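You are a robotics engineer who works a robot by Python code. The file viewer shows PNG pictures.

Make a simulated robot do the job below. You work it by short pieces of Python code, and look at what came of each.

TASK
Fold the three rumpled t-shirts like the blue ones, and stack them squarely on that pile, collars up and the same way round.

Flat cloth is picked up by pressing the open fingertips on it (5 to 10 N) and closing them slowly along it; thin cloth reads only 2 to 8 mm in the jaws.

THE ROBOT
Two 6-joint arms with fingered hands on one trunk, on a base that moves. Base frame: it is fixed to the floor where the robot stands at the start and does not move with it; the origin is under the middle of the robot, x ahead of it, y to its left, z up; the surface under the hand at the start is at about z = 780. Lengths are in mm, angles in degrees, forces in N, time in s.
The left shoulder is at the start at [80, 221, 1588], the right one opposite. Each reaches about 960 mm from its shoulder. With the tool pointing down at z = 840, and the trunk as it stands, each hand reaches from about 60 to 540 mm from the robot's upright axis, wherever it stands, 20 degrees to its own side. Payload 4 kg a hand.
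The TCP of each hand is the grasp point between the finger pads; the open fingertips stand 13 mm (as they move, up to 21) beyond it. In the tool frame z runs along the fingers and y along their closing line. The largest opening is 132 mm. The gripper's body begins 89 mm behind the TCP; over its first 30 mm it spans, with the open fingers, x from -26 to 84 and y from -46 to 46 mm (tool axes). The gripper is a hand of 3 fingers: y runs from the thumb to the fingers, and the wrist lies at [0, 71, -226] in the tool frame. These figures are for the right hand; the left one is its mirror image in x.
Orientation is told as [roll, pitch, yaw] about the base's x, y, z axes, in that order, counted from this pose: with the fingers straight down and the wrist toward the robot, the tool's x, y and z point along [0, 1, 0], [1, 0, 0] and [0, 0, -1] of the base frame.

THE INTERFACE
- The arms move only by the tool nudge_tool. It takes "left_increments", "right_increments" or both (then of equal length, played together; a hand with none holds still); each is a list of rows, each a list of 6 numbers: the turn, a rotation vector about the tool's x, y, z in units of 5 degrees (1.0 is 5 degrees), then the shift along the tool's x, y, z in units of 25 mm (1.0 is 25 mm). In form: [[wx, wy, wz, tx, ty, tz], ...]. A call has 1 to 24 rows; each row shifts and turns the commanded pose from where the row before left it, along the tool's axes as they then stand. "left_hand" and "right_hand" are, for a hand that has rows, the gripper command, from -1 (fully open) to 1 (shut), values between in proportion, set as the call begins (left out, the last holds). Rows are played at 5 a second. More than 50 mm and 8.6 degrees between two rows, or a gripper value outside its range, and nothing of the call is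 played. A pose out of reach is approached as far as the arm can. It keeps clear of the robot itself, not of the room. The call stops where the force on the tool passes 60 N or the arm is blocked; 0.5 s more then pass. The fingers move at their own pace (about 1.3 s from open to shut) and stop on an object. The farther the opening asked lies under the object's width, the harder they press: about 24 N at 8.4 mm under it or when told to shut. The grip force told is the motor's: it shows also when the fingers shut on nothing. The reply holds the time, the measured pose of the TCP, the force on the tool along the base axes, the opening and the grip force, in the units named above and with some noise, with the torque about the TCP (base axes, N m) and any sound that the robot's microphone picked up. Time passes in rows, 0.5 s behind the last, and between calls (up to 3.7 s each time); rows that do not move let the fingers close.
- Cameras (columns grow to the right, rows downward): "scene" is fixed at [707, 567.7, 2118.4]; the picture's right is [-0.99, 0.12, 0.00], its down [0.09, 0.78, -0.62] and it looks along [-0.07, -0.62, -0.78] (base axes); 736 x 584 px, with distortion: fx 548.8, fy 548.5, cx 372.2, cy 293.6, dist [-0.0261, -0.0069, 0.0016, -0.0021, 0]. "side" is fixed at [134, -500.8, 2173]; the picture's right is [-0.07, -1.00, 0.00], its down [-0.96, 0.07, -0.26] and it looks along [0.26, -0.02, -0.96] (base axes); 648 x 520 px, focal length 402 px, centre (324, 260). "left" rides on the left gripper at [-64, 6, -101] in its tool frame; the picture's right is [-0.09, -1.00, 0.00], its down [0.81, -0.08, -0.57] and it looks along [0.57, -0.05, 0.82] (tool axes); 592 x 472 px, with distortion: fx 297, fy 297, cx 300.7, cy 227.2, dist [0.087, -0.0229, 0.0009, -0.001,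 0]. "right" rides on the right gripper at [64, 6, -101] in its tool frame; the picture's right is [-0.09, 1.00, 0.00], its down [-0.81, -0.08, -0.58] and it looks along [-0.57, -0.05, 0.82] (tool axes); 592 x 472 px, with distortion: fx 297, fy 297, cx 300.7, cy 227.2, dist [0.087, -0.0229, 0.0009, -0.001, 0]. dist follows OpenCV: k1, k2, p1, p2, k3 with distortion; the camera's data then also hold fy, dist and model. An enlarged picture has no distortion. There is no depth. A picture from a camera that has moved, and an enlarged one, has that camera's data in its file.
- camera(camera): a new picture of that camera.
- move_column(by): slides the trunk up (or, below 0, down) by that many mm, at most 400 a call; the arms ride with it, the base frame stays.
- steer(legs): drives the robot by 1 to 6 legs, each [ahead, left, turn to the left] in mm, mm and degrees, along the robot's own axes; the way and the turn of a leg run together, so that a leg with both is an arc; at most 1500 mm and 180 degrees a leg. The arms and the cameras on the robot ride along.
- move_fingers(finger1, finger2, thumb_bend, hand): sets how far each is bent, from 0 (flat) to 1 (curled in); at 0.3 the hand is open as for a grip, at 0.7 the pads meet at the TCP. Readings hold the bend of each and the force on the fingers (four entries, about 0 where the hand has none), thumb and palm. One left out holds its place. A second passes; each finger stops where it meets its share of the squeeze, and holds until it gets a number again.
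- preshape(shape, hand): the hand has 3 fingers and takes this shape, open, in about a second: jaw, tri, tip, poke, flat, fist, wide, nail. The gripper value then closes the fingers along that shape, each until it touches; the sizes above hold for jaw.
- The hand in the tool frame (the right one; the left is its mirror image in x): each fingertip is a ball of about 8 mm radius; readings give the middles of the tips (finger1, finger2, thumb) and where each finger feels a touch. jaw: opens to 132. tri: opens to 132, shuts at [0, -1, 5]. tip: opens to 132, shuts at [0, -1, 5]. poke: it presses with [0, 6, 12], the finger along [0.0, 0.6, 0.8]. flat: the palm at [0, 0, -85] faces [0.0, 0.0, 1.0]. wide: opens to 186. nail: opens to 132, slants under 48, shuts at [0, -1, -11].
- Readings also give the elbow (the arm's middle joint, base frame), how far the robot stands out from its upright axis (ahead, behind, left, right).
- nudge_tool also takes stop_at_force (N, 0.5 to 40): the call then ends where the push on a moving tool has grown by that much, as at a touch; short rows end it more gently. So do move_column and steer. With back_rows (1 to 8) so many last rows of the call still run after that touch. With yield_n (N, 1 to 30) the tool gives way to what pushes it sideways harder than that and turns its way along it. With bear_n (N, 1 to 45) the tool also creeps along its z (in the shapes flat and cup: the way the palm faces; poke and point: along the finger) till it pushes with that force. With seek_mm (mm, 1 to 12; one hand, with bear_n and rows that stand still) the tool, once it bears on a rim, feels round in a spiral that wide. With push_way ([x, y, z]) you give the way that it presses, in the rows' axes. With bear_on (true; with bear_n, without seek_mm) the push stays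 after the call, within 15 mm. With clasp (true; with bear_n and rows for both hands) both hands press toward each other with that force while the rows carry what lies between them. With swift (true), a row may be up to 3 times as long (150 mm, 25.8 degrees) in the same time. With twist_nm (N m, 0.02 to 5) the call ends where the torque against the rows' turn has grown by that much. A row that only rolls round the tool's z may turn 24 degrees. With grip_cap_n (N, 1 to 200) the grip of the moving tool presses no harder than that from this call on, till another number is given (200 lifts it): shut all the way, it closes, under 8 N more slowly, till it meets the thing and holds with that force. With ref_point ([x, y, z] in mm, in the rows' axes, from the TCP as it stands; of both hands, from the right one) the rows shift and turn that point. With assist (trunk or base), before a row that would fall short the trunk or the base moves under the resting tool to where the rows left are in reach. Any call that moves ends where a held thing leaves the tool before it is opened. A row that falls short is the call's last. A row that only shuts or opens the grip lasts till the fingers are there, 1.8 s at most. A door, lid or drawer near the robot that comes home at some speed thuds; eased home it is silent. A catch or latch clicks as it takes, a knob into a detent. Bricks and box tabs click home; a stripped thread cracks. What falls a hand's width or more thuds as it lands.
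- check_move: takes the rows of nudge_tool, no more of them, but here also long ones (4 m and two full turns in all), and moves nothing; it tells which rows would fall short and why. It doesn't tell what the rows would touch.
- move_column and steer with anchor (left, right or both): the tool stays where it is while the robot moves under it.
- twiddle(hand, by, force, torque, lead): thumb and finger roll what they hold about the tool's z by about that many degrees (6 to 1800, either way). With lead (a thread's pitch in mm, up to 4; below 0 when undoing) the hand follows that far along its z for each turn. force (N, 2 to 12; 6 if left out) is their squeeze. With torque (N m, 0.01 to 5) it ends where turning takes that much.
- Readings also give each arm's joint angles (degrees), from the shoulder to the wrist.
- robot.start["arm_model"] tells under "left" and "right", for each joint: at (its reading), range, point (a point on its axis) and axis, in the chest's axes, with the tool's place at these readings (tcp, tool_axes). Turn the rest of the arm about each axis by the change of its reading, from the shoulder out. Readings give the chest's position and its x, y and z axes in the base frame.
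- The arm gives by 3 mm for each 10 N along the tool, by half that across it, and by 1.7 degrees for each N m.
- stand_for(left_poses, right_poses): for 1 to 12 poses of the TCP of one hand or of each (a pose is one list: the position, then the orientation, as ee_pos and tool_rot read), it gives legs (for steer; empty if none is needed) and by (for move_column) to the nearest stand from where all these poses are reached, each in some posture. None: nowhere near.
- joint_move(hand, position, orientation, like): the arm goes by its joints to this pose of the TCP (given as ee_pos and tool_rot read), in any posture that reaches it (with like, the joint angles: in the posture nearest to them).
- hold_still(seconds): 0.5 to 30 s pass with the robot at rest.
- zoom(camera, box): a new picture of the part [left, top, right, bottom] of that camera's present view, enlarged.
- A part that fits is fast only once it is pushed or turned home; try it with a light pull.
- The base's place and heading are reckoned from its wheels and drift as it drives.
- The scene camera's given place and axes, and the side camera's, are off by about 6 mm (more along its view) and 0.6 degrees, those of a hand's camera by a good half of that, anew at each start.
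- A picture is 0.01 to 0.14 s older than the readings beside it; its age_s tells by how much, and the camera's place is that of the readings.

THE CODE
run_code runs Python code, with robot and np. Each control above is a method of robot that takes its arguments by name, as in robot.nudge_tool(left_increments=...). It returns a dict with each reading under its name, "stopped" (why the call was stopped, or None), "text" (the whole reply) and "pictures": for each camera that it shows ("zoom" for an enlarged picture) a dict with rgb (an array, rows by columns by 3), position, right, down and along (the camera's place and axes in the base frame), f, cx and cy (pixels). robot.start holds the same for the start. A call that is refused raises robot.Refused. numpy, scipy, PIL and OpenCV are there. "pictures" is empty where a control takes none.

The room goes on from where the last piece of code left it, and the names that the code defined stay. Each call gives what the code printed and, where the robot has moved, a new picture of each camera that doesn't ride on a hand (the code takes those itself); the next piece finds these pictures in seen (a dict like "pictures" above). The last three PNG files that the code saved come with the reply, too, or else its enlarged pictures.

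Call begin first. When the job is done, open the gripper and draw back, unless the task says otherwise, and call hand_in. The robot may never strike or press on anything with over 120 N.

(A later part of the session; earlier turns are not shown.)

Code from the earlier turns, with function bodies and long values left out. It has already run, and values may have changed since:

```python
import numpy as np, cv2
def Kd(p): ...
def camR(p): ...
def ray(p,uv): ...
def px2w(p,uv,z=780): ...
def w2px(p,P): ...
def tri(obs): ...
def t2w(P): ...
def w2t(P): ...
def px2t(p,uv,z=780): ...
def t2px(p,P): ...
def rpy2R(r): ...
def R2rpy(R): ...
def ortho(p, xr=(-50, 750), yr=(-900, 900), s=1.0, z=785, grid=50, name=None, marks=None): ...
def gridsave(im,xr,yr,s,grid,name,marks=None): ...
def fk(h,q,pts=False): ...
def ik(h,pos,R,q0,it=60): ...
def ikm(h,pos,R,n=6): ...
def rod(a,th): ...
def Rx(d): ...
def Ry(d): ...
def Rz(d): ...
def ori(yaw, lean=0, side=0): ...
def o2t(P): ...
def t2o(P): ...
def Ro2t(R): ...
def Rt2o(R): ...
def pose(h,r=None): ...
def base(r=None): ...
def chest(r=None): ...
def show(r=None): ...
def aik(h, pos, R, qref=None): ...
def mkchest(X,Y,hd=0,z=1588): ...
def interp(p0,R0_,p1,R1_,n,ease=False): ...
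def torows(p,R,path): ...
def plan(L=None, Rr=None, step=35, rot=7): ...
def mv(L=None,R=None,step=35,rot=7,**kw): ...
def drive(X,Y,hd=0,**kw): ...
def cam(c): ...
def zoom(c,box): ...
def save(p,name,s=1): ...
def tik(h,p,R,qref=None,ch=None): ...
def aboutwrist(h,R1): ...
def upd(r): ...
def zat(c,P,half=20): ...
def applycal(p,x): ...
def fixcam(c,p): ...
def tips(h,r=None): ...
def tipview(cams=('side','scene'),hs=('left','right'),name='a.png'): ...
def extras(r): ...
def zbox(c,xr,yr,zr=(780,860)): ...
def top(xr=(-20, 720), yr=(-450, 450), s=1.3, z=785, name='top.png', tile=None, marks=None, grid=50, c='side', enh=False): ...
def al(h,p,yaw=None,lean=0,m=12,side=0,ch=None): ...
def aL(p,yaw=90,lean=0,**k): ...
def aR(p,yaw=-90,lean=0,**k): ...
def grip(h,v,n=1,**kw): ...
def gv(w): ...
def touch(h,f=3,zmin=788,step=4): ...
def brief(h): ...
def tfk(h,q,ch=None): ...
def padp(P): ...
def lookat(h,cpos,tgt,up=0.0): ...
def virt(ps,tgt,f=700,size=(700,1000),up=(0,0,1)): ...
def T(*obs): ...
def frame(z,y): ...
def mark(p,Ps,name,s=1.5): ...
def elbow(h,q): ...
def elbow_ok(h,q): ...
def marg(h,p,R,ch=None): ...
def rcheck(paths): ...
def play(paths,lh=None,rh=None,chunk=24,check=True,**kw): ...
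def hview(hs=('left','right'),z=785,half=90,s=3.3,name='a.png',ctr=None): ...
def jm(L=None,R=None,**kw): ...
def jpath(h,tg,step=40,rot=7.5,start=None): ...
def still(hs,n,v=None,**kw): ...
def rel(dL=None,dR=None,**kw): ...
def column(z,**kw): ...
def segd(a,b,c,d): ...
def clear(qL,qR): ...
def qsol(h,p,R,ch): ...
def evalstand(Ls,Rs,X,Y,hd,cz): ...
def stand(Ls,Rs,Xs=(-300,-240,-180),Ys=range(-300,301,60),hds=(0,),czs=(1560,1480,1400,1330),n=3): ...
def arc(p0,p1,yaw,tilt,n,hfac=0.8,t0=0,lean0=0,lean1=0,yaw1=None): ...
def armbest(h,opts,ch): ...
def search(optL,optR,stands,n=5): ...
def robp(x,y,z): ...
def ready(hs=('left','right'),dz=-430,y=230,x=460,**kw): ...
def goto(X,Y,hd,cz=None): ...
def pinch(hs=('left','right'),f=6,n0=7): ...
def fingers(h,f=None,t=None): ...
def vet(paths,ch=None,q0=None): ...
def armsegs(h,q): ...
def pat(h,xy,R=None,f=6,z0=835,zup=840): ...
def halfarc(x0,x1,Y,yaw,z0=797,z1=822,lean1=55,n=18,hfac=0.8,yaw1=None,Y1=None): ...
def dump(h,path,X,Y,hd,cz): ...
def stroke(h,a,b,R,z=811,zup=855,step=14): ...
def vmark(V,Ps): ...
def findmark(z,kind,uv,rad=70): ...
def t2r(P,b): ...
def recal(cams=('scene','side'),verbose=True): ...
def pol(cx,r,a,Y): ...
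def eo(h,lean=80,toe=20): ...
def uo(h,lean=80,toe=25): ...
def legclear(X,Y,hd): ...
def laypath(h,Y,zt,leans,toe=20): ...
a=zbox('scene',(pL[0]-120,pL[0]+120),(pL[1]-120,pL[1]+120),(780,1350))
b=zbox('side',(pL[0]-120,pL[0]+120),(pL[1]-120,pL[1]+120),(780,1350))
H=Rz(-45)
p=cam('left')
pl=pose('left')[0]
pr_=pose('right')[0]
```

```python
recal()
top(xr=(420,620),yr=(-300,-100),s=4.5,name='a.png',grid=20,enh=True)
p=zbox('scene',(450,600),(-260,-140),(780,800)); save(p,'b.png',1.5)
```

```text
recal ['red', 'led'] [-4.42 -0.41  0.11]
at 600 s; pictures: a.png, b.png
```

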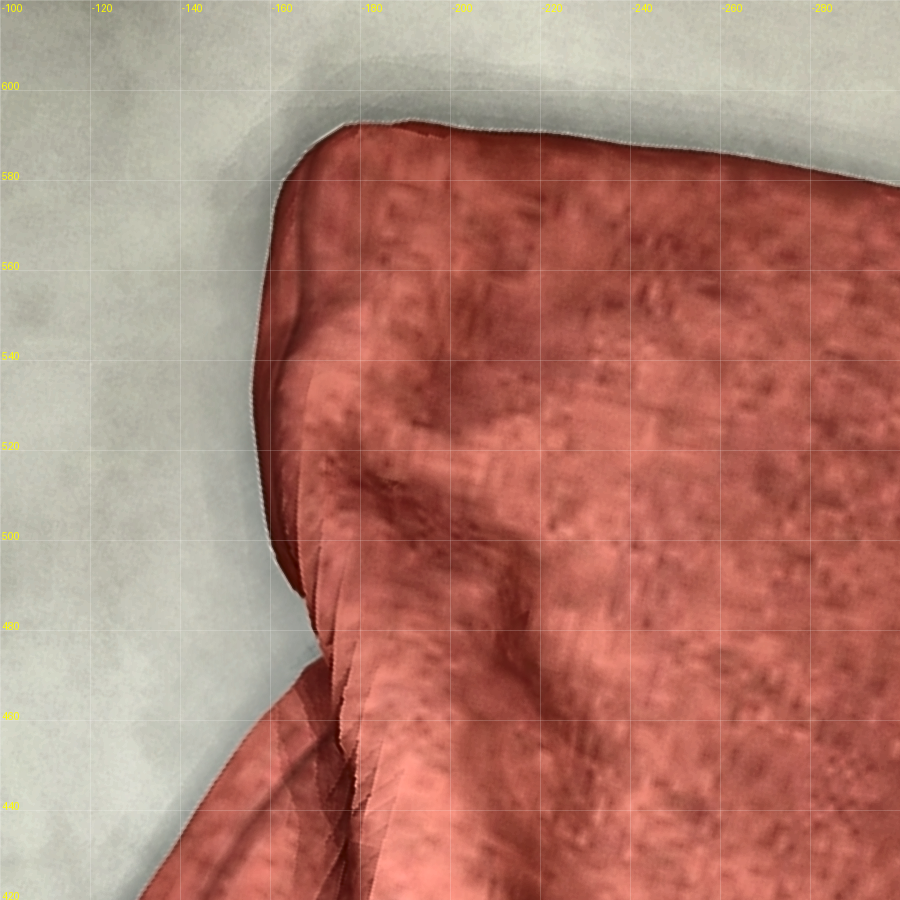

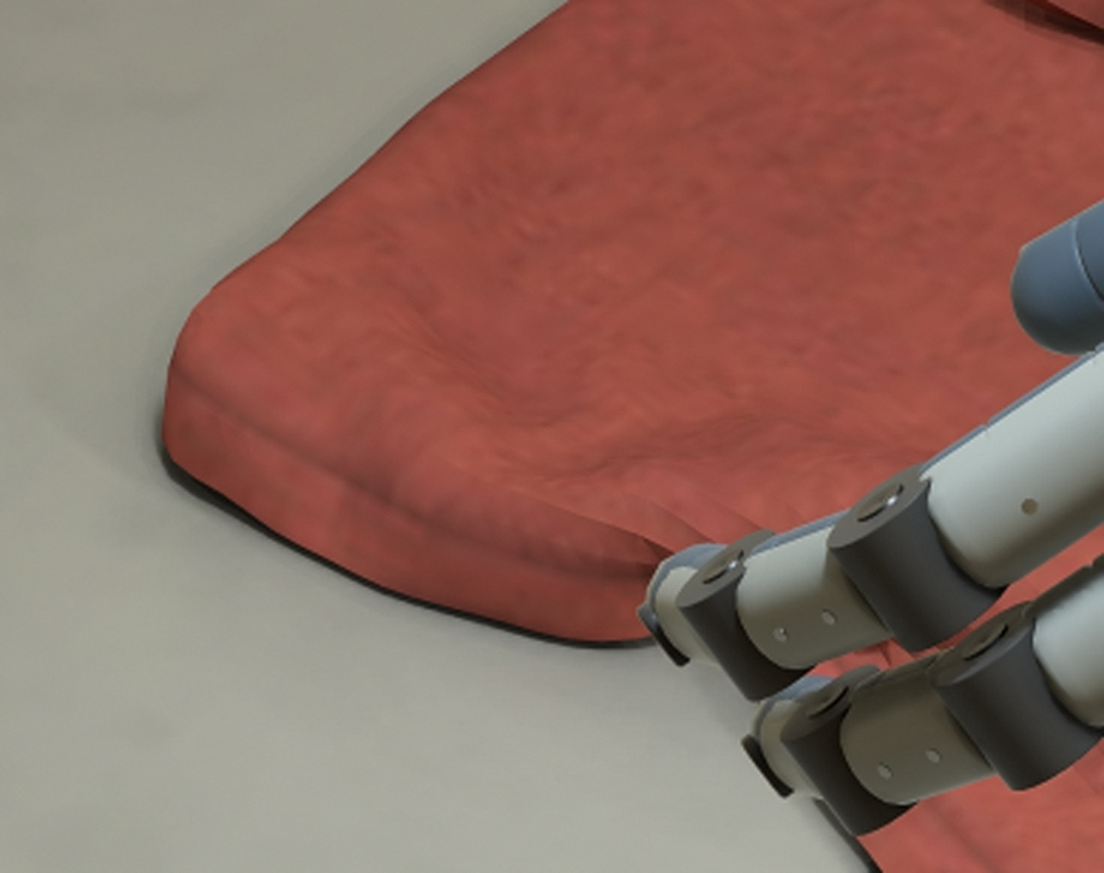

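```python
res=[]
for hd in(30,40,50,60):
  for X in(-140,-180):
    for Y in(-340,-400,-460,-520):
      if not legclear(X,Y,hd)>25: continue
      for cz in(1400,1480):
        for ln in (10,20):
          RR=Rz(hd)@ori(-15-hd,ln)
          m,c=evalstand([((314,-98,800),ori(155)),((314,-98,870),ori(155))],[((563,-168,800),RR),((563,-168,860),RR)],X,Y,hd,cz)
          if m>0: res.append((round(m,1),round(c),hd,X,Y,cz,ln,round(legclear(X,Y,hd))))
res.sort(reverse=True); print(*res[:14],sep='\n')
```

```text
(np.float64(18.3), 156, 40, -140, -340, 1480, 20, 143)
(np.float64(18.1), 156, 40, -140, -460, 1400, 20, 51)
(np.float64(18.0), 162, 50, -140, -400, 1480, 20, 70)
(np.float64(17.8), 150, 30, -140, -400, 1400, 20, 113)
(np.float64(15.3), 156, 40, -180, -400, 1400, 20, 123)
(np.float64(12.5), 162, 50, -140, -340, 1480, 20, 114)
(np.float64(11.6), 162, 50, -140, -460, 1400, 20, 31)
(np.float64(11.5), 162, 50, -180, -460, 1400, 20, 62)
(np.float64(11.2), 156, 40, -140, -400, 1400, 20, 97)
(np.float64(11.0), 150, 30, -140, -340, 1400, 20, 165)
(np.float64(8.9), 167, 50, -140, -460, 1400, 10, 31)
(np.float64(8.9), 156, 40, -180, -340, 1400, 20, 169)
(np.float64(8.7), 162, 50, -180, -400, 1400, 20, 100)
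(np.float64(8.2), 164, 40, -140, -400, 1400, 10, 97)
at 600 s; pictures: none, as the robot has not moved
```

```python
goto(-140,-350,40)
recal()
RR=Rz(40)@ori(-55,20)
jm(L=((314,-98,860),ori(155)),R=((563,-168,865),RR),lh=gv(36),rh=gv(36))
mv(L=[((314,-98,830),ori(155))],R=[((563,-168,835),RR)])
show()
hview(z=788,half=70,s=4,name='a.png')
```

```text
recal ['red', 'red'] [ 5.99 -1.03  0.  ]
t=608.5 stopped: None base [-140.7 -354.3   40.1] chestz 1478.5
  left [315.3 -97.2 831.9] rpy [  0.  -0. 155.] F [-0.1 -0.4  0.5] w 36.4 g 0.2 q [-32  16  69  26 -53 137]
  right [ 562.4 -167.6  836.2] rpy [ 17. -11. -17.] F [-0.4  0.1  0.3] w 36.4 g 0.0 q [ 15  32  45  29 -91  31]
at 608 s; pictures: scene, side, a.png
```

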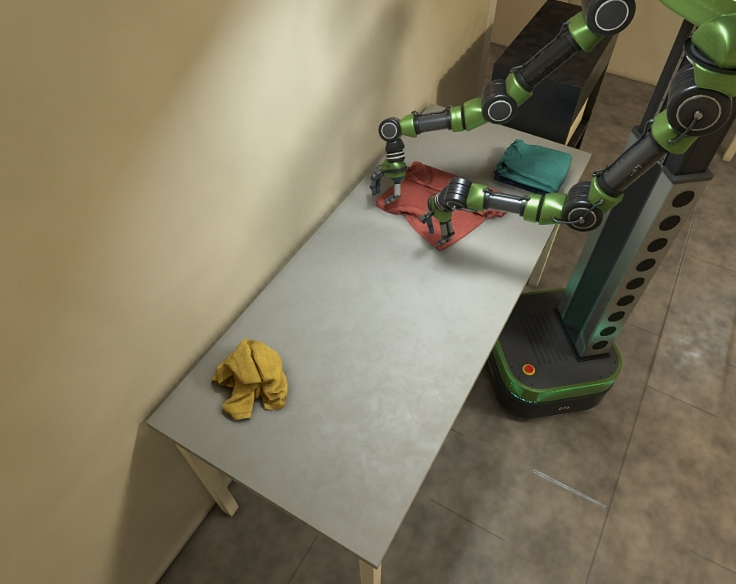

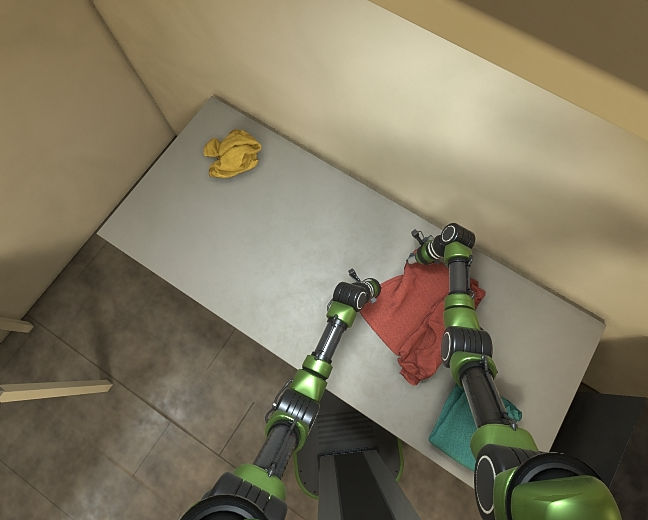

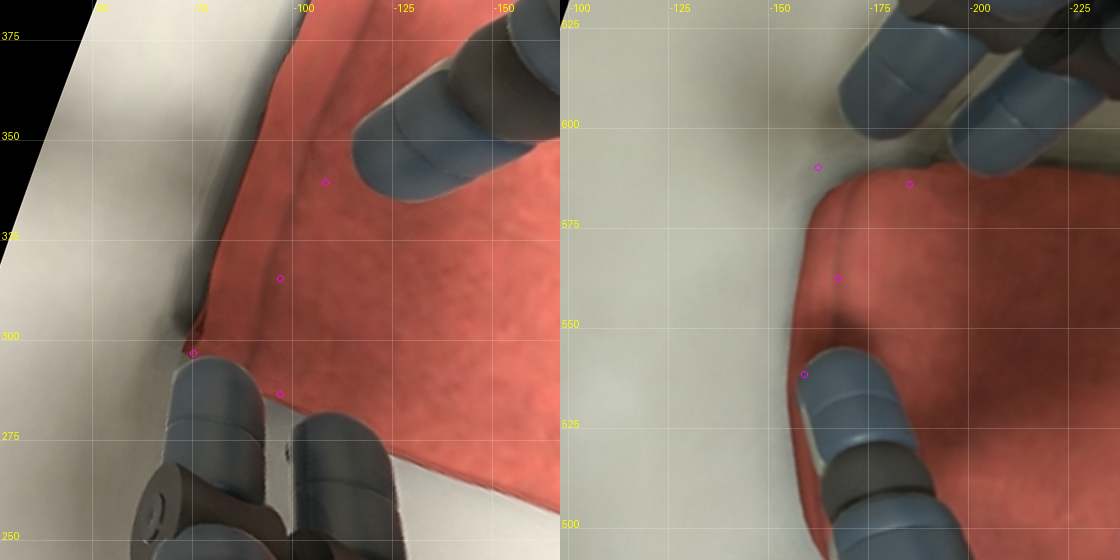

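```python
for az,ln in[(75,20),(70,20),(65,22),(70,25)]:
    RR=Rz(az)@ori(-90,ln); print(az,ln,evalstand([],[((563,-170,797),RR)],-140.7,-354.3,40.1,1478.5))
RR=Rz(72)@ori(-90,22)
mv(L=[((316,-96,802),ori(157))],R=[((562,-171,806),RR)],step=12)
pinch()
rel(dL=(0,0,50),dR=(0,0,50))
show()
a=cam('left'); b=cam('right'); save({'rgb':np.hstack([a['rgb'],b['rgb']])},'a.png',1.2)
```

```text
75 20 (-1, 0)
70 20 (-1, 0)
65 22 (-1, 0)
70 25 (-1, 0)
VET right row 1 out of reach [ 562. -170.  816.]
Traceback (most recent call last):
  File "code142", line 4, in <module>
    mv(L=[((316,-96,802),ori(157))],R=[((562,-171,806),RR)],step=12)
    ~~^^^^^^^^^^^^^^^^^^^^^^^^^^^^^^^^^^^^^^^^^^^^^^^^^^^^^^^^^^^^^^
  File "code32", line 39, in play
    if check and not (vet(paths) and rcheck(paths)): raise Exception('vet failed')
                                                     ^^^^^^^^^^^^^^^^^^^^^^^^^^^^^
Exception: vet failed
at 608 s; pictures: none, as the robot has not moved
```

```python
for cz in(1460,1440,1420,1400):
  for az,ln in[(70,15),(60,15),(60,22),(50,20)]:
    RR=Rz(az)@ori(-90,ln); print(cz,az,ln,evalstand([((316,-96,797),ori(157))],[((563,-170,797),RR)],-140.7,-354.3,40.1,cz))
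```

```text
1460 70 15 (-1, 0)
1460 60 15 (-1, 0)
1460 60 22 (np.float64(22.984866991859676), np.float64(167.65721891432165))
1460 50 20 (np.float64(33.92171413652102), np.float64(161.4420575216183))
1440 70 15 (-1, 0)
1440 60 15 (np.float64(25.323838199636597), np.float64(168.7913997477151))
1440 60 22 (np.float64(26.68504433774079), np.float64(167.65517904640518))
1440 50 20 (np.float64(30.665770326731035), np.float64(161.44031609496002))
1420 70 15 (np.float64(20.10804699160012), np.float64(173.7519511577587))
1420 60 15 (np.float64(22.012427005772253), np.float64(168.7900361464959))
1420 60 22 (np.float64(22.938941648267672), np.float64(167.6538634716983))
1420 50 20 (np.float64(27.38838052629586), np.float64(161.43902564613086))
1400 70 15 (np.float64(15.063659691916882), np.float64(173.75099157752976))
1400 60 15 (np.float64(18.238430030078675), np.float64(168.78917779806258))
1400 60 22 (np.float64(19.700539736502265), np.float64(167.65288988898624))
1400 50 20 (np.float64(24.421785082426965), np.float64(161.4380072117555))
at 608 s; pictures: none, as the robot has not moved
```

```python
column(1425,anchor='both')
RR=Rz(62)@ori(-90,16)
mv(L=[((316,-96,802),ori(157))],R=[((562,-171,806),RR)],step=12)
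pinch()
rel(dL=(0,0,50),dR=(0,0,50))
show()
a=cam('left'); b=cam('right'); save({'rgb':np.hstack([a['rgb'],b['rgb']])},'a.png',1.2)
```

```text
left t 612.6 [316.  -96.9 795.8] F [-0.3 -1.   6.7] w 36.4 g 0.0 [0.0, 0.0, 0.1, 0.0, 0.1, 0.0]
    right t 612.6 [ 563.1 -169.9  797.2] F [-0.1 -1.   6.1] w 36.4 g 0.2 [0.1, 0.0, 0.1, 0.0, 0.0, 0.0]
    left t 614.8 [316.  -95.9 795.2] F [ 0.2 -1.4  5.6] w 0.0 g 23.6 [0.0, 0.0, 0.1, 0.0, 0.1, 0.0]
    right t 614.8 [ 563.8 -168.4  798.4] F [ 1.3 -1.6  7.1] w 0.1 g 11.6 [0.1, 0.0, 0.1, 0.0, 0.0, 0.0]
t=616.2 stopped: None base [-140.7 -354.3   40.1] chestz 1427.2
  left [315.7 -96.4 842.4] rpy [  0.   0. 157.] F [ 0.5 -0.2  0.7] w 0.0 g 24.0 q [-32  14  82  22 -62 144]
  right [ 563.1 -170.6  845.5] rpy [ 16.  -0. -28.] F [ 0.4  0.  -0.1] w 0.1 g 23.8 q [  18   32   53   40 -101   46]
at 617 s; pictures: scene, side, a.png
```

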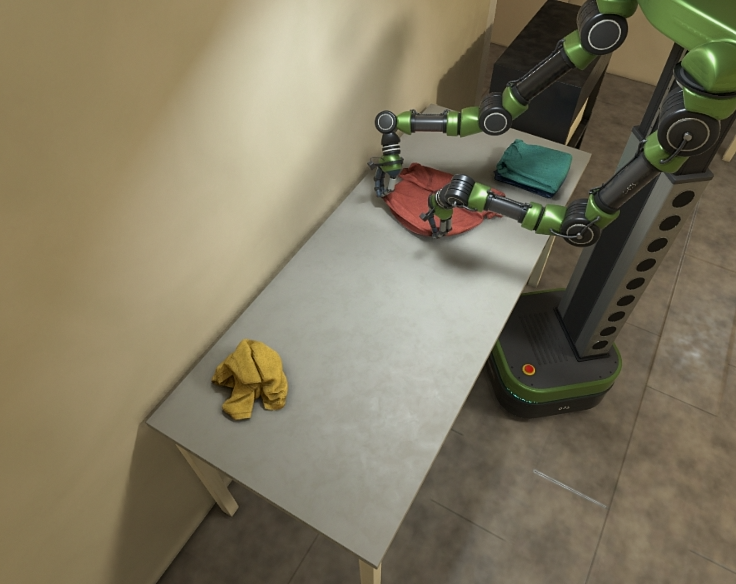

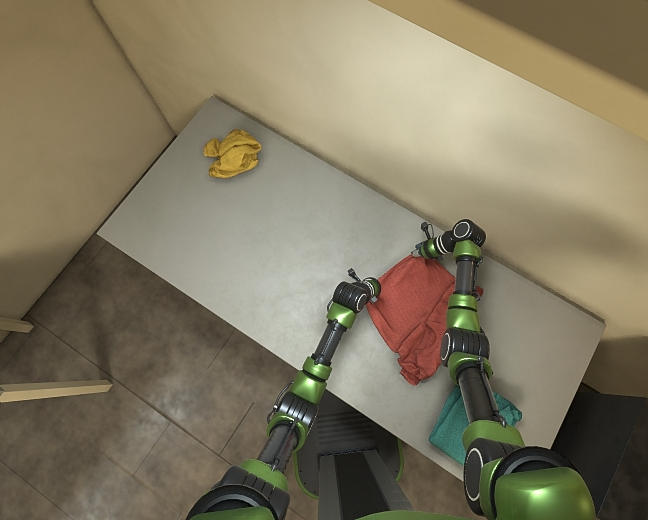

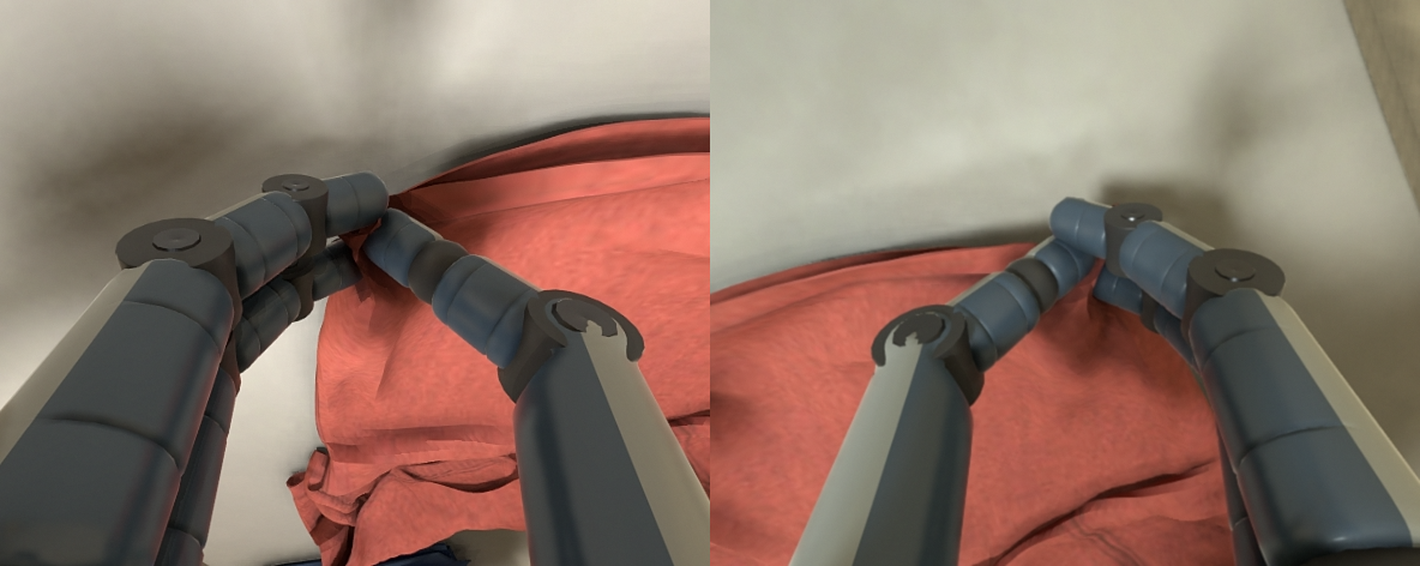

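```python
bx,by,hd=base()[:3]
H=Rz(hd)
def bp(x,y,z): return np.array([bx,by,0])+H@np.array([x,y,0.])+np.array([0,0,z])
mv(L=[((275,-40,1010),H@ori(100,25))],R=[((505,-190,1010),H@ori(-85,35))])
column(1588)
mv(L=[(bp(560,148,1370),H@ori(90,75))],R=[(bp(560,-148,1370),H@ori(-90,75))])
show()
```

```text
t=628.6 stopped: None base [-140.7 -354.3   40.1] chestz 1586.7
  left [ 192.1  120.8 1370.6] rpy [-75.   0. 130.] F [ 0.8 -1.8 -0.7] w 0.0 g 23.8 q [  0  -6 142  44 -69  70]
  right [ 379.8 -105.5 1370.4] rpy [ 75.  -0. -50.] F [-1.2  0.6 -0.4] w 0.1 g 23.8 q [ -2  -7 143  43 -67  70]
at 629 s; pictures: scene, side
```

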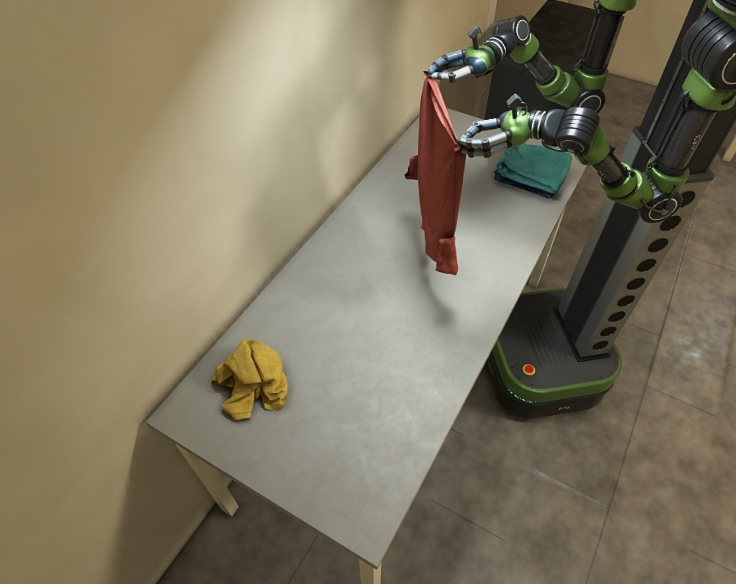

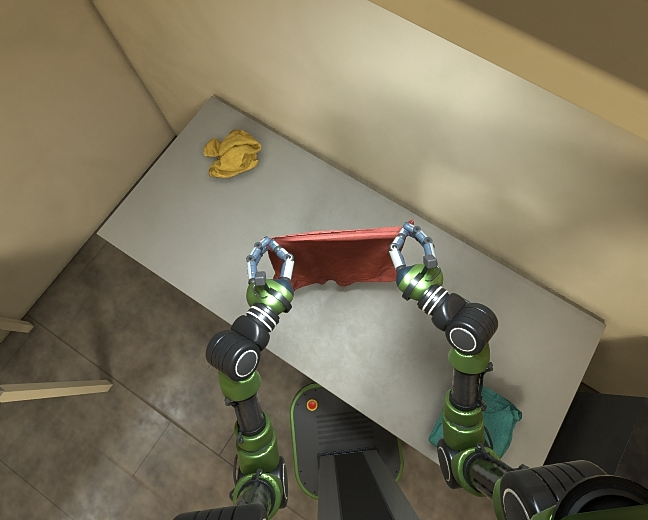

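```python
goto(-610,10,0)
recal()
show()
pl=pose('left')[0]
p=zbox('scene',(pl[0]-60,pl[0]+60),(-300,320),(860,1400)); save(p,'a.png',1.6)
p=zbox('side',(pl[0]-60,pl[0]+60),(-250,270),(860,1400)); save(p,'b.png',1.6)
```

```text
recal ['led', 'red'] [ 1.78 10.94 -0.42]
t=637.9 stopped: None base [-605.8   10.3   -0. ] chestz 1586.3
  left [ -39.   158.1 1370.9] rpy [-75.   0.  89.] F [-0.2 -1.7 -0.5] w 0.0 g 24.4 q [  0  -6 142  44 -68  70]
  right [ -45.8 -136.6 1371. ] rpy [ 75.  -0. -90.] F [ 1.2  1.8 -0.5] w 0.1 g 23.4 q [ -2  -7 143  43 -67  70]
at 640 s; pictures: scene, side, a.png, b.png
```

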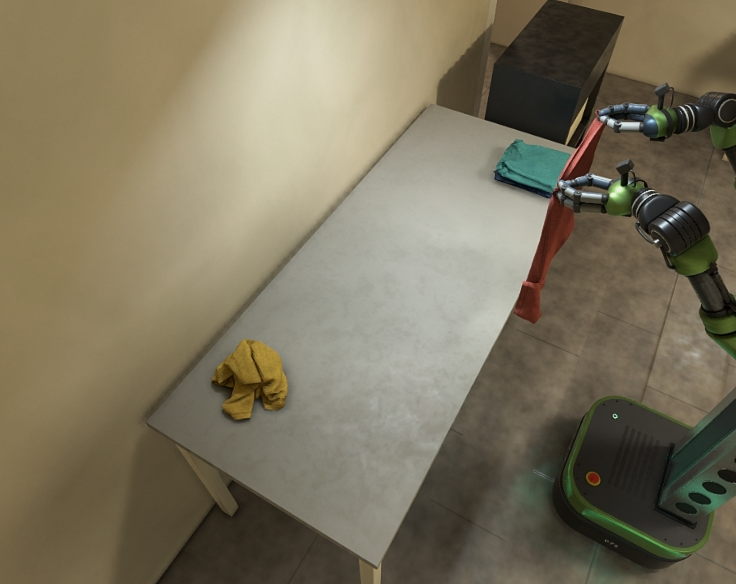

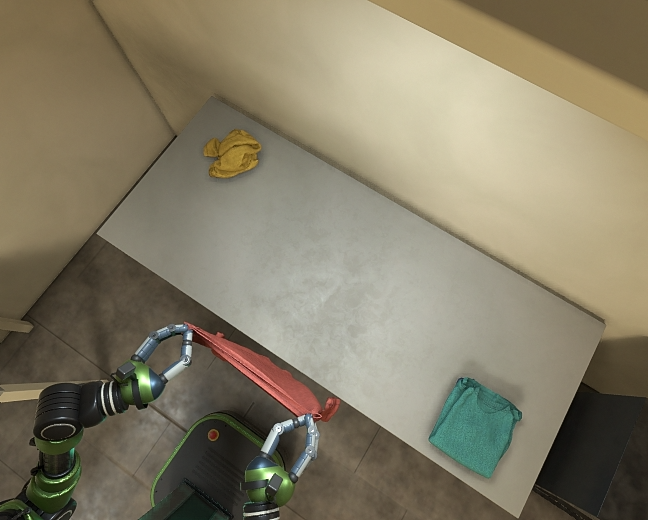

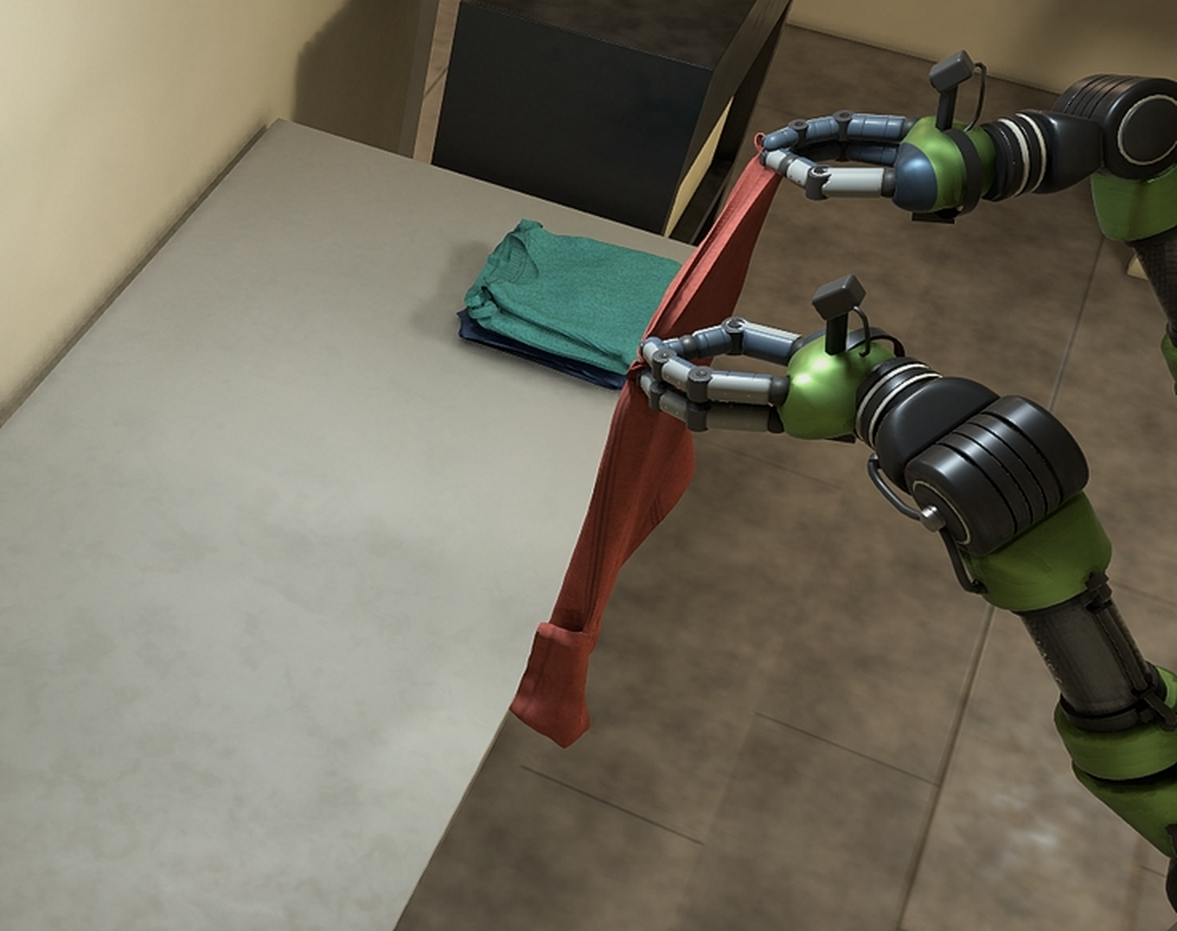

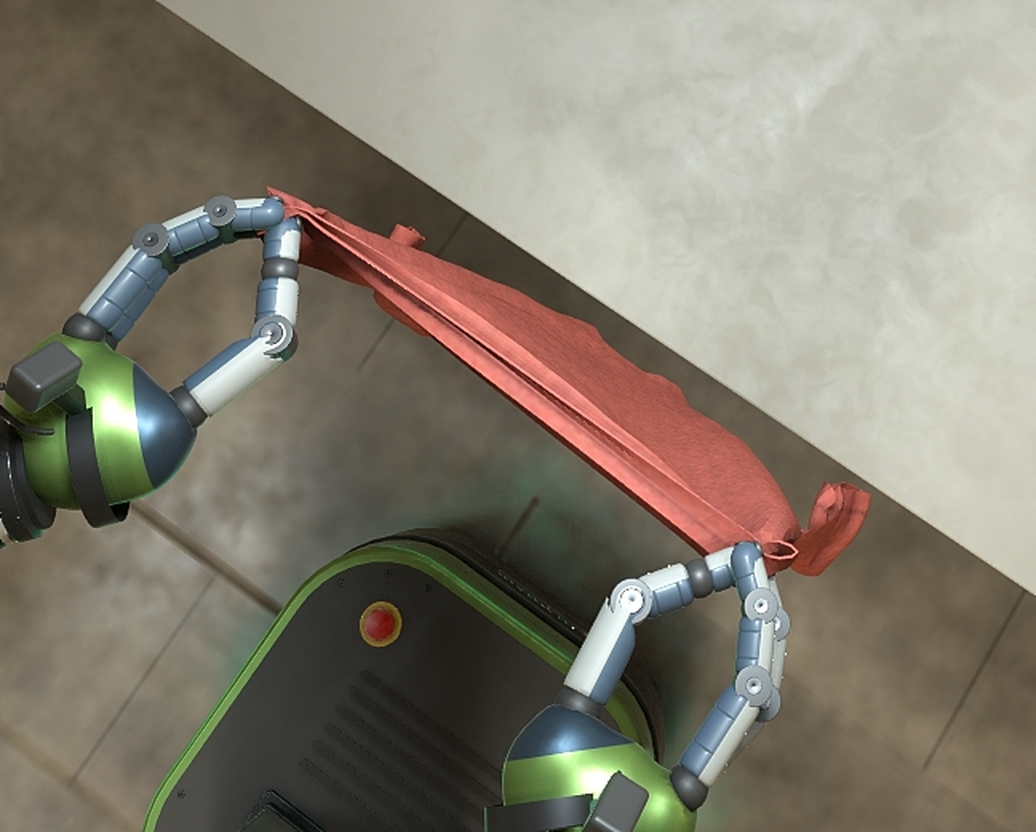

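```python
mv(L=[((-60,154,1200),ori(90,62))],R=[((-60,-134,1200),ori(-90,62))])
column(1400)
mv(L=[((-50,154,865),ori(90,35))],R=[((-50,-134,865),ori(-90,35))])
show()
goto(-400,10,0)
show()
p=zbox('scene',(-60,200),(-300,320),(600,860)); save(p,'a.png',1.6)
p=zbox('side',(-60,200),(-280,300),(600,860)); save(p,'b.png',1.6)
```

```text
t=648.0 stopped: None base [-605.8   10.3   -0. ] chestz 1400.5
  left [-50.8 155.9 865.4] rpy [-35.  -0.  90.] F [ 0.  -1.4 -0.6] w 0.0 g 24.2 q [  0  -6 108  42 -71  75]
  right [ -51.4 -133.5  864.2] rpy [ 35.   0. -90.] F [ 0.5  1.7 -0.3] w 0.1 g 23.7 q [ -1  -6 107  42 -71  75]
t=650.7 stopped: None base [-4.003e+02  7.200e+00 -4.000e-01] chestz 1400.8
  left [150.  152.6 864.5] rpy [-35.  -0.  90.] F [ 0.2 -2.2 -0.8] w 0.0 g 24.0 q [ -1  -7 108  42 -71  75]
  right [ 154.8 -137.   865.8] rpy [ 35.   0. -90.] F [-0.8  1.4  0.4] w 0.1 g 23.8 q [ -1  -6 107  42 -71  75]
at 652 s; pictures: scene, side, a.png, b.png
```

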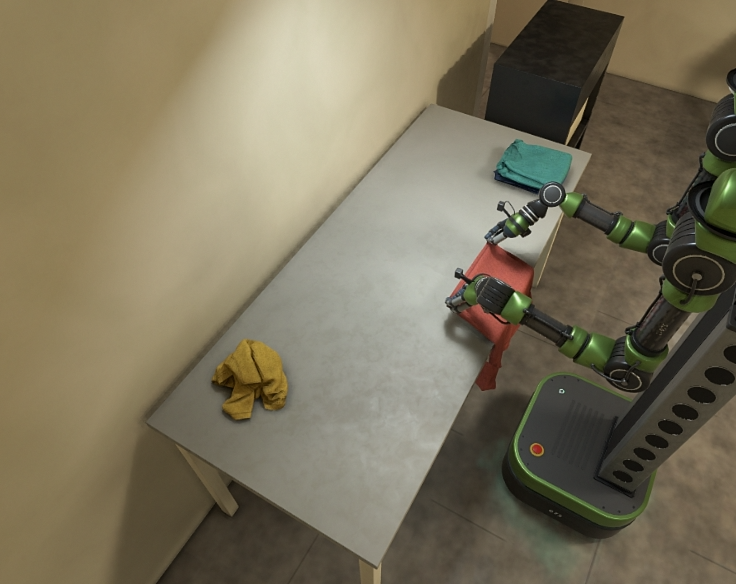

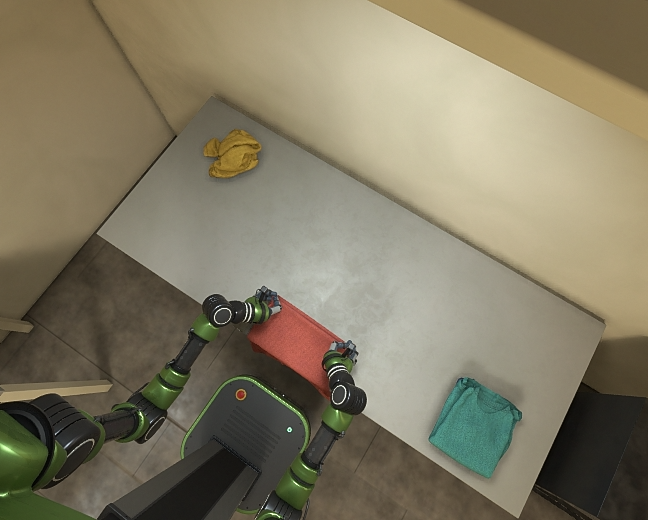

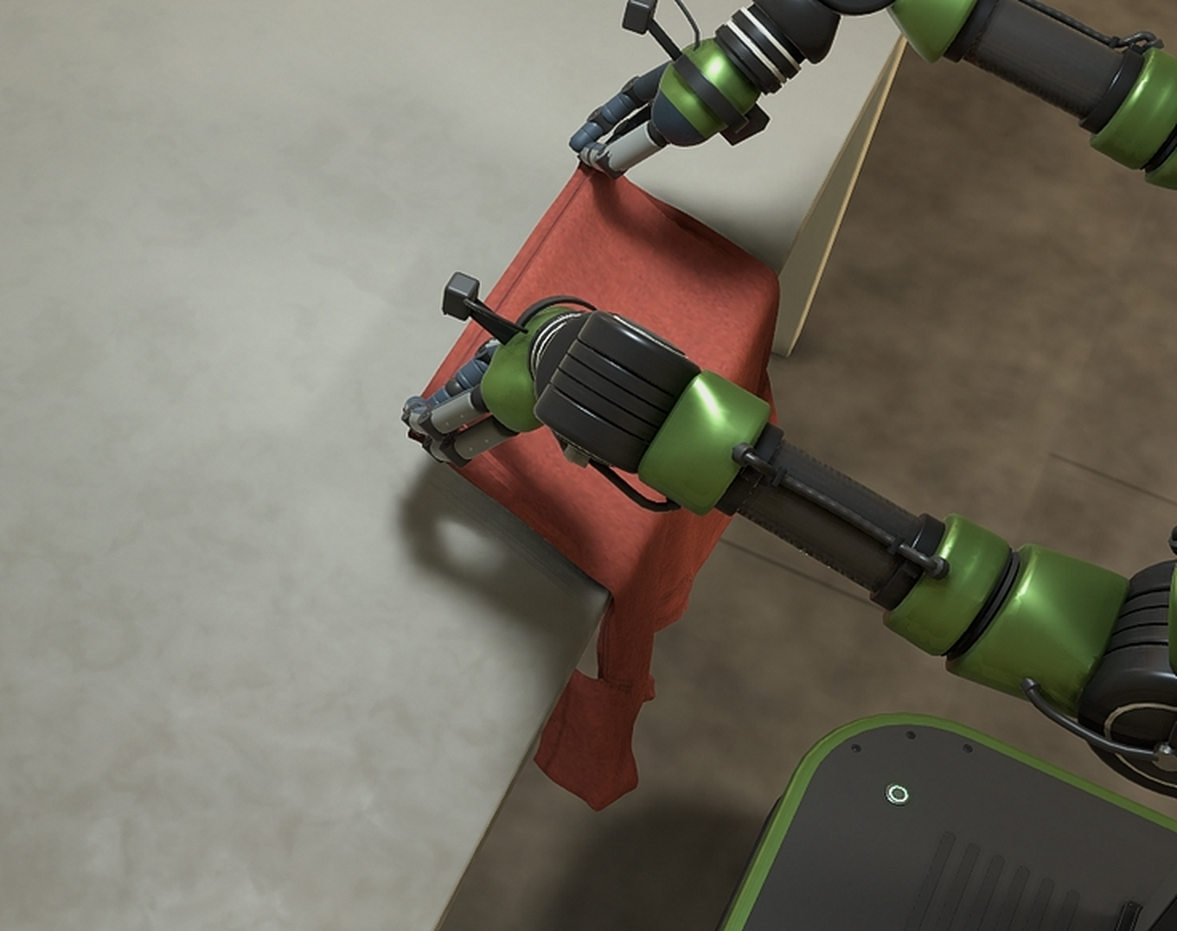

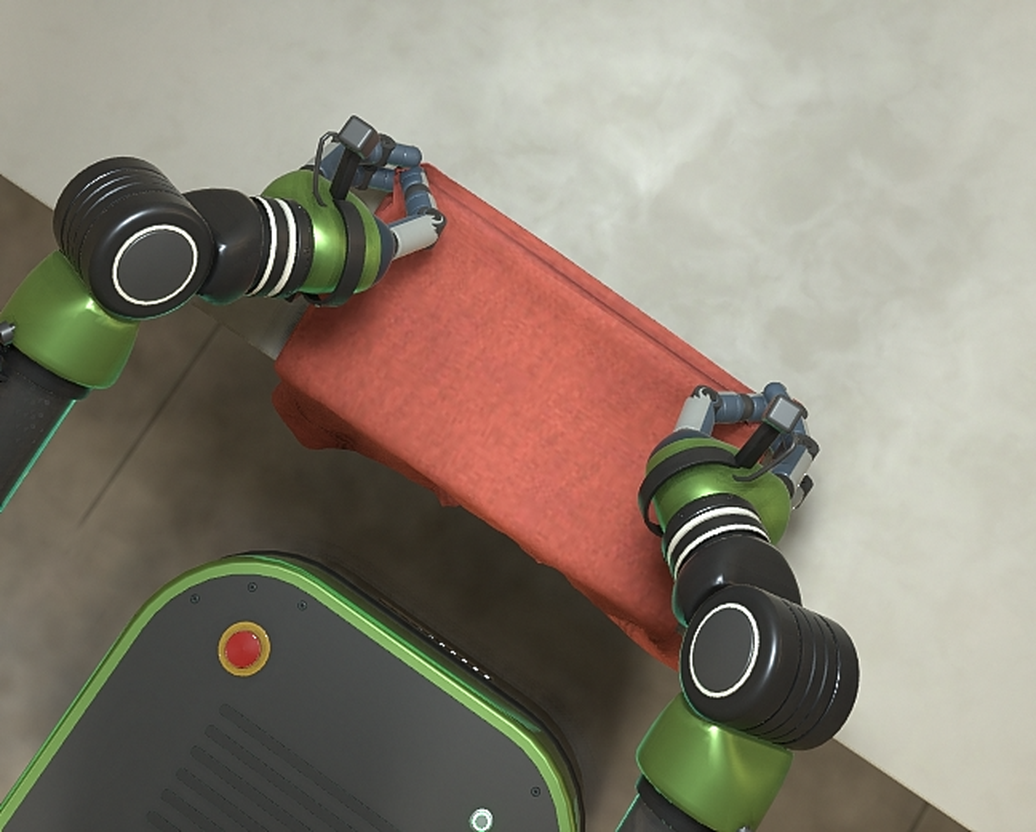

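```python
goto(-200,10,0)
column(1370)
mv(L=[((535,153,825),ori(90,35))],R=[((535,-133,825),ori(-90,35))],step=25)
show()
top(xr=(-20,720),yr=(-350,370),s=1.4,name='a.png')
p=zbox('scene',(0,400),(-300,320),(780,820)); save(p,'b.png',1.6)
```

```text
t=662.6 stopped: None base [-201.8    9.6   -0.5] chestz 1372.9
  left [537.1 154.3 824. ] rpy [-35.   0.  90.] F [ 0.  -0.9  0.4] w 0.0 g 24.0 q [  0  23  69  45 -64  67]
  right [ 536.5 -132.7  823.4] rpy [ 35.   0. -90.] F [-0.6  1.6  0.7] w 0.1 g 24.0 q [ -1  23  68  45 -64  67]
at 663 s; pictures: scene, side, a.png, b.png
```

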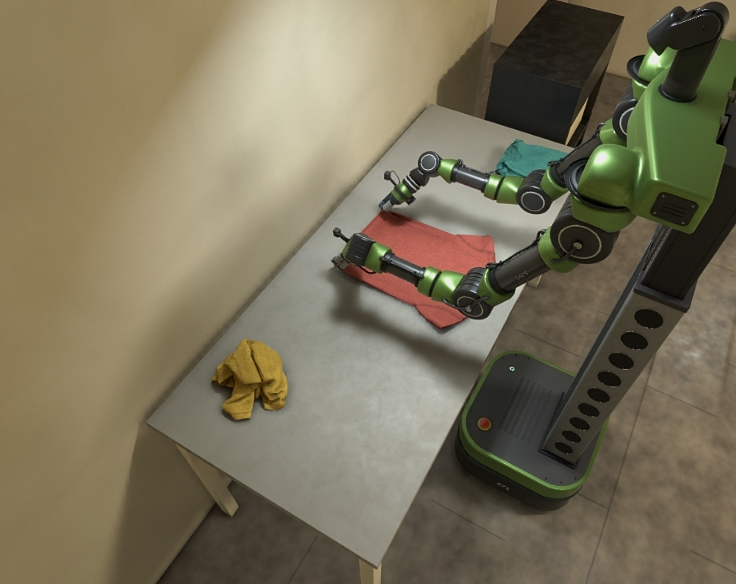

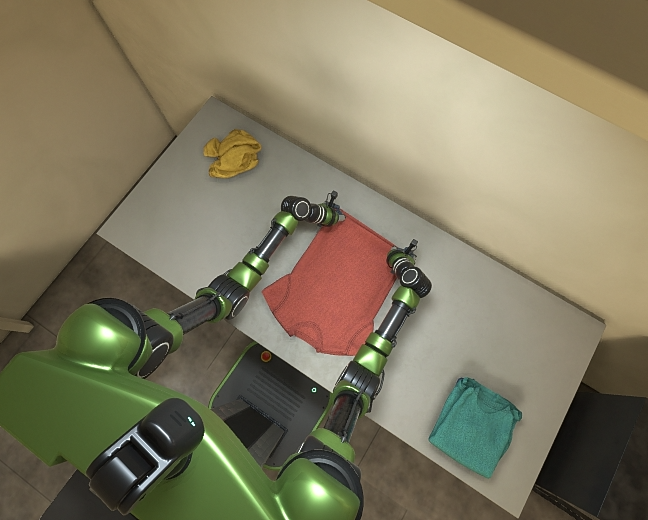

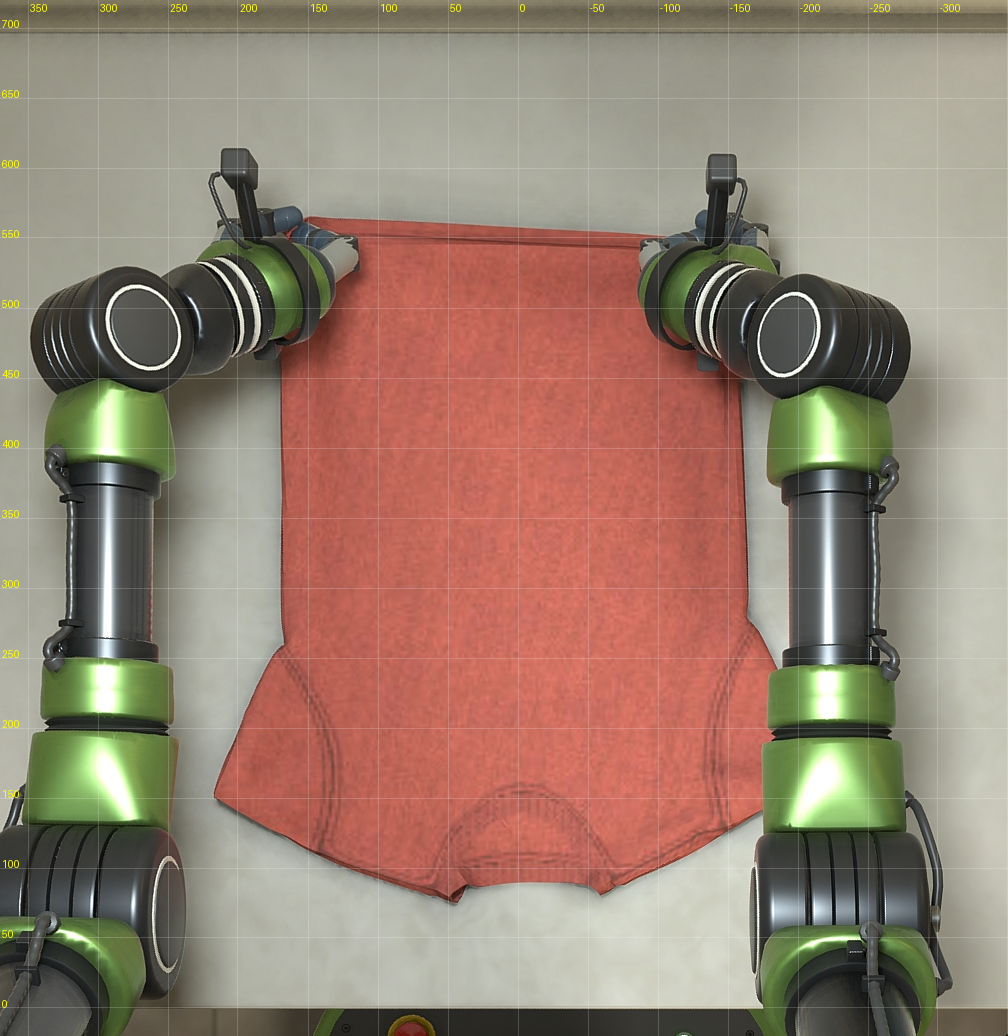

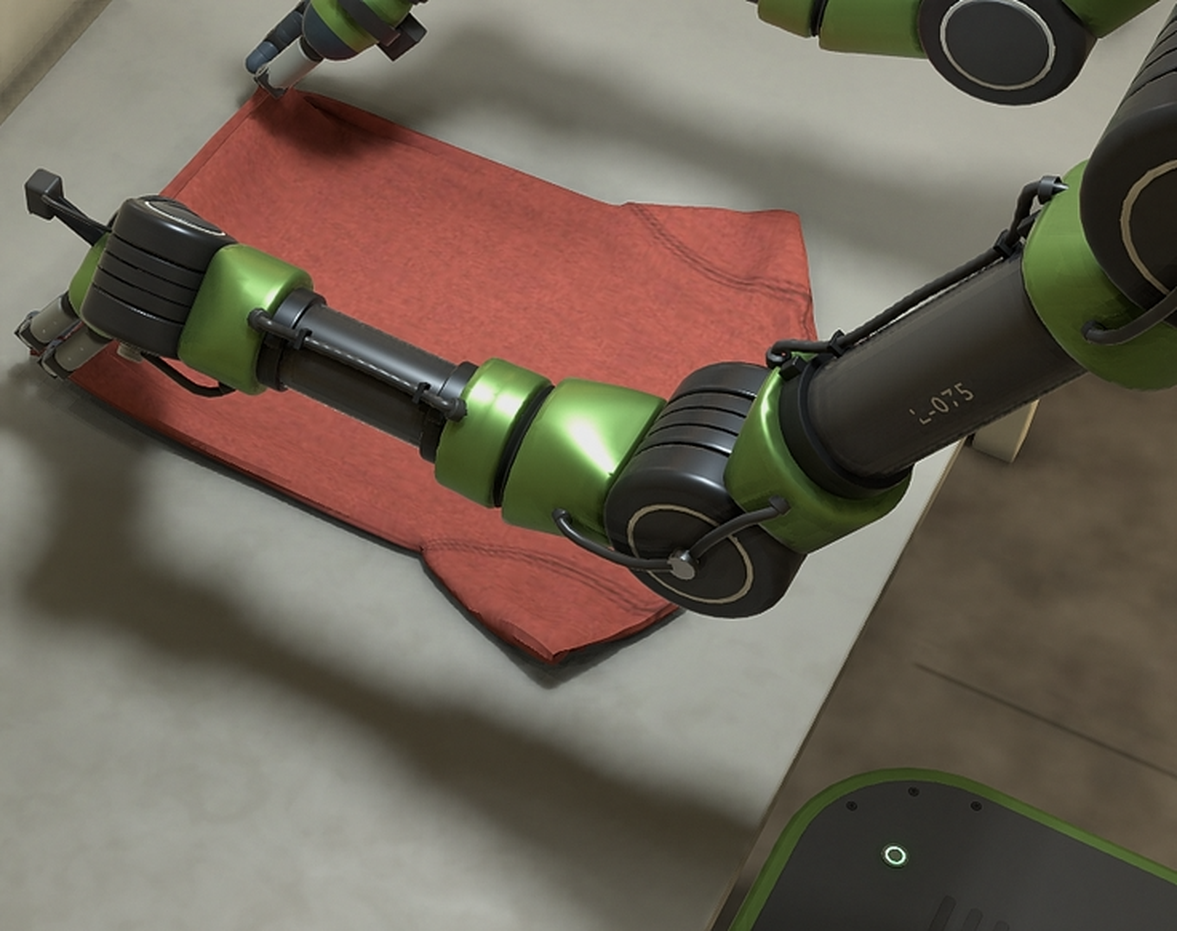

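```python
column(1340,anchor='both')
mv(L=[((546,153,806),ori(90,30))],R=[((538,-133,806),ori(-90,30))],step=12)
grip(['left','right'],gv(50),n=3)
rel(dL=(0,6,60),dR=(0,-6,60))
show()
hview(z=786,half=70,s=4,name='b.png')
column(1480)
mv(L=[((330,330,1010),ori(90,35))],R=[((330,-320,1010),ori(-90,35))])
top(xr=(-20,720),yr=(-350,370),s=1.4,name='a.png')
```

```text
t=668.4 stopped: None base [-201.8    9.6   -0.5] chestz 1340.3
  left [545.8 159.4 864.4] rpy [-30.  -0.  90.] F [-1.2  0.7  0.2] w 49.8 g 0.1 q [  0  27  76  41 -76  79]
  right [ 537.5 -138.5  867.5] rpy [ 30.   0. -90.] F [ 0.6 -0.9  0.1] w 50.1 g 0.0 q [ -1  26  77  41 -77  79]
at 673 s; pictures: scene, side, b.png, a.png
```

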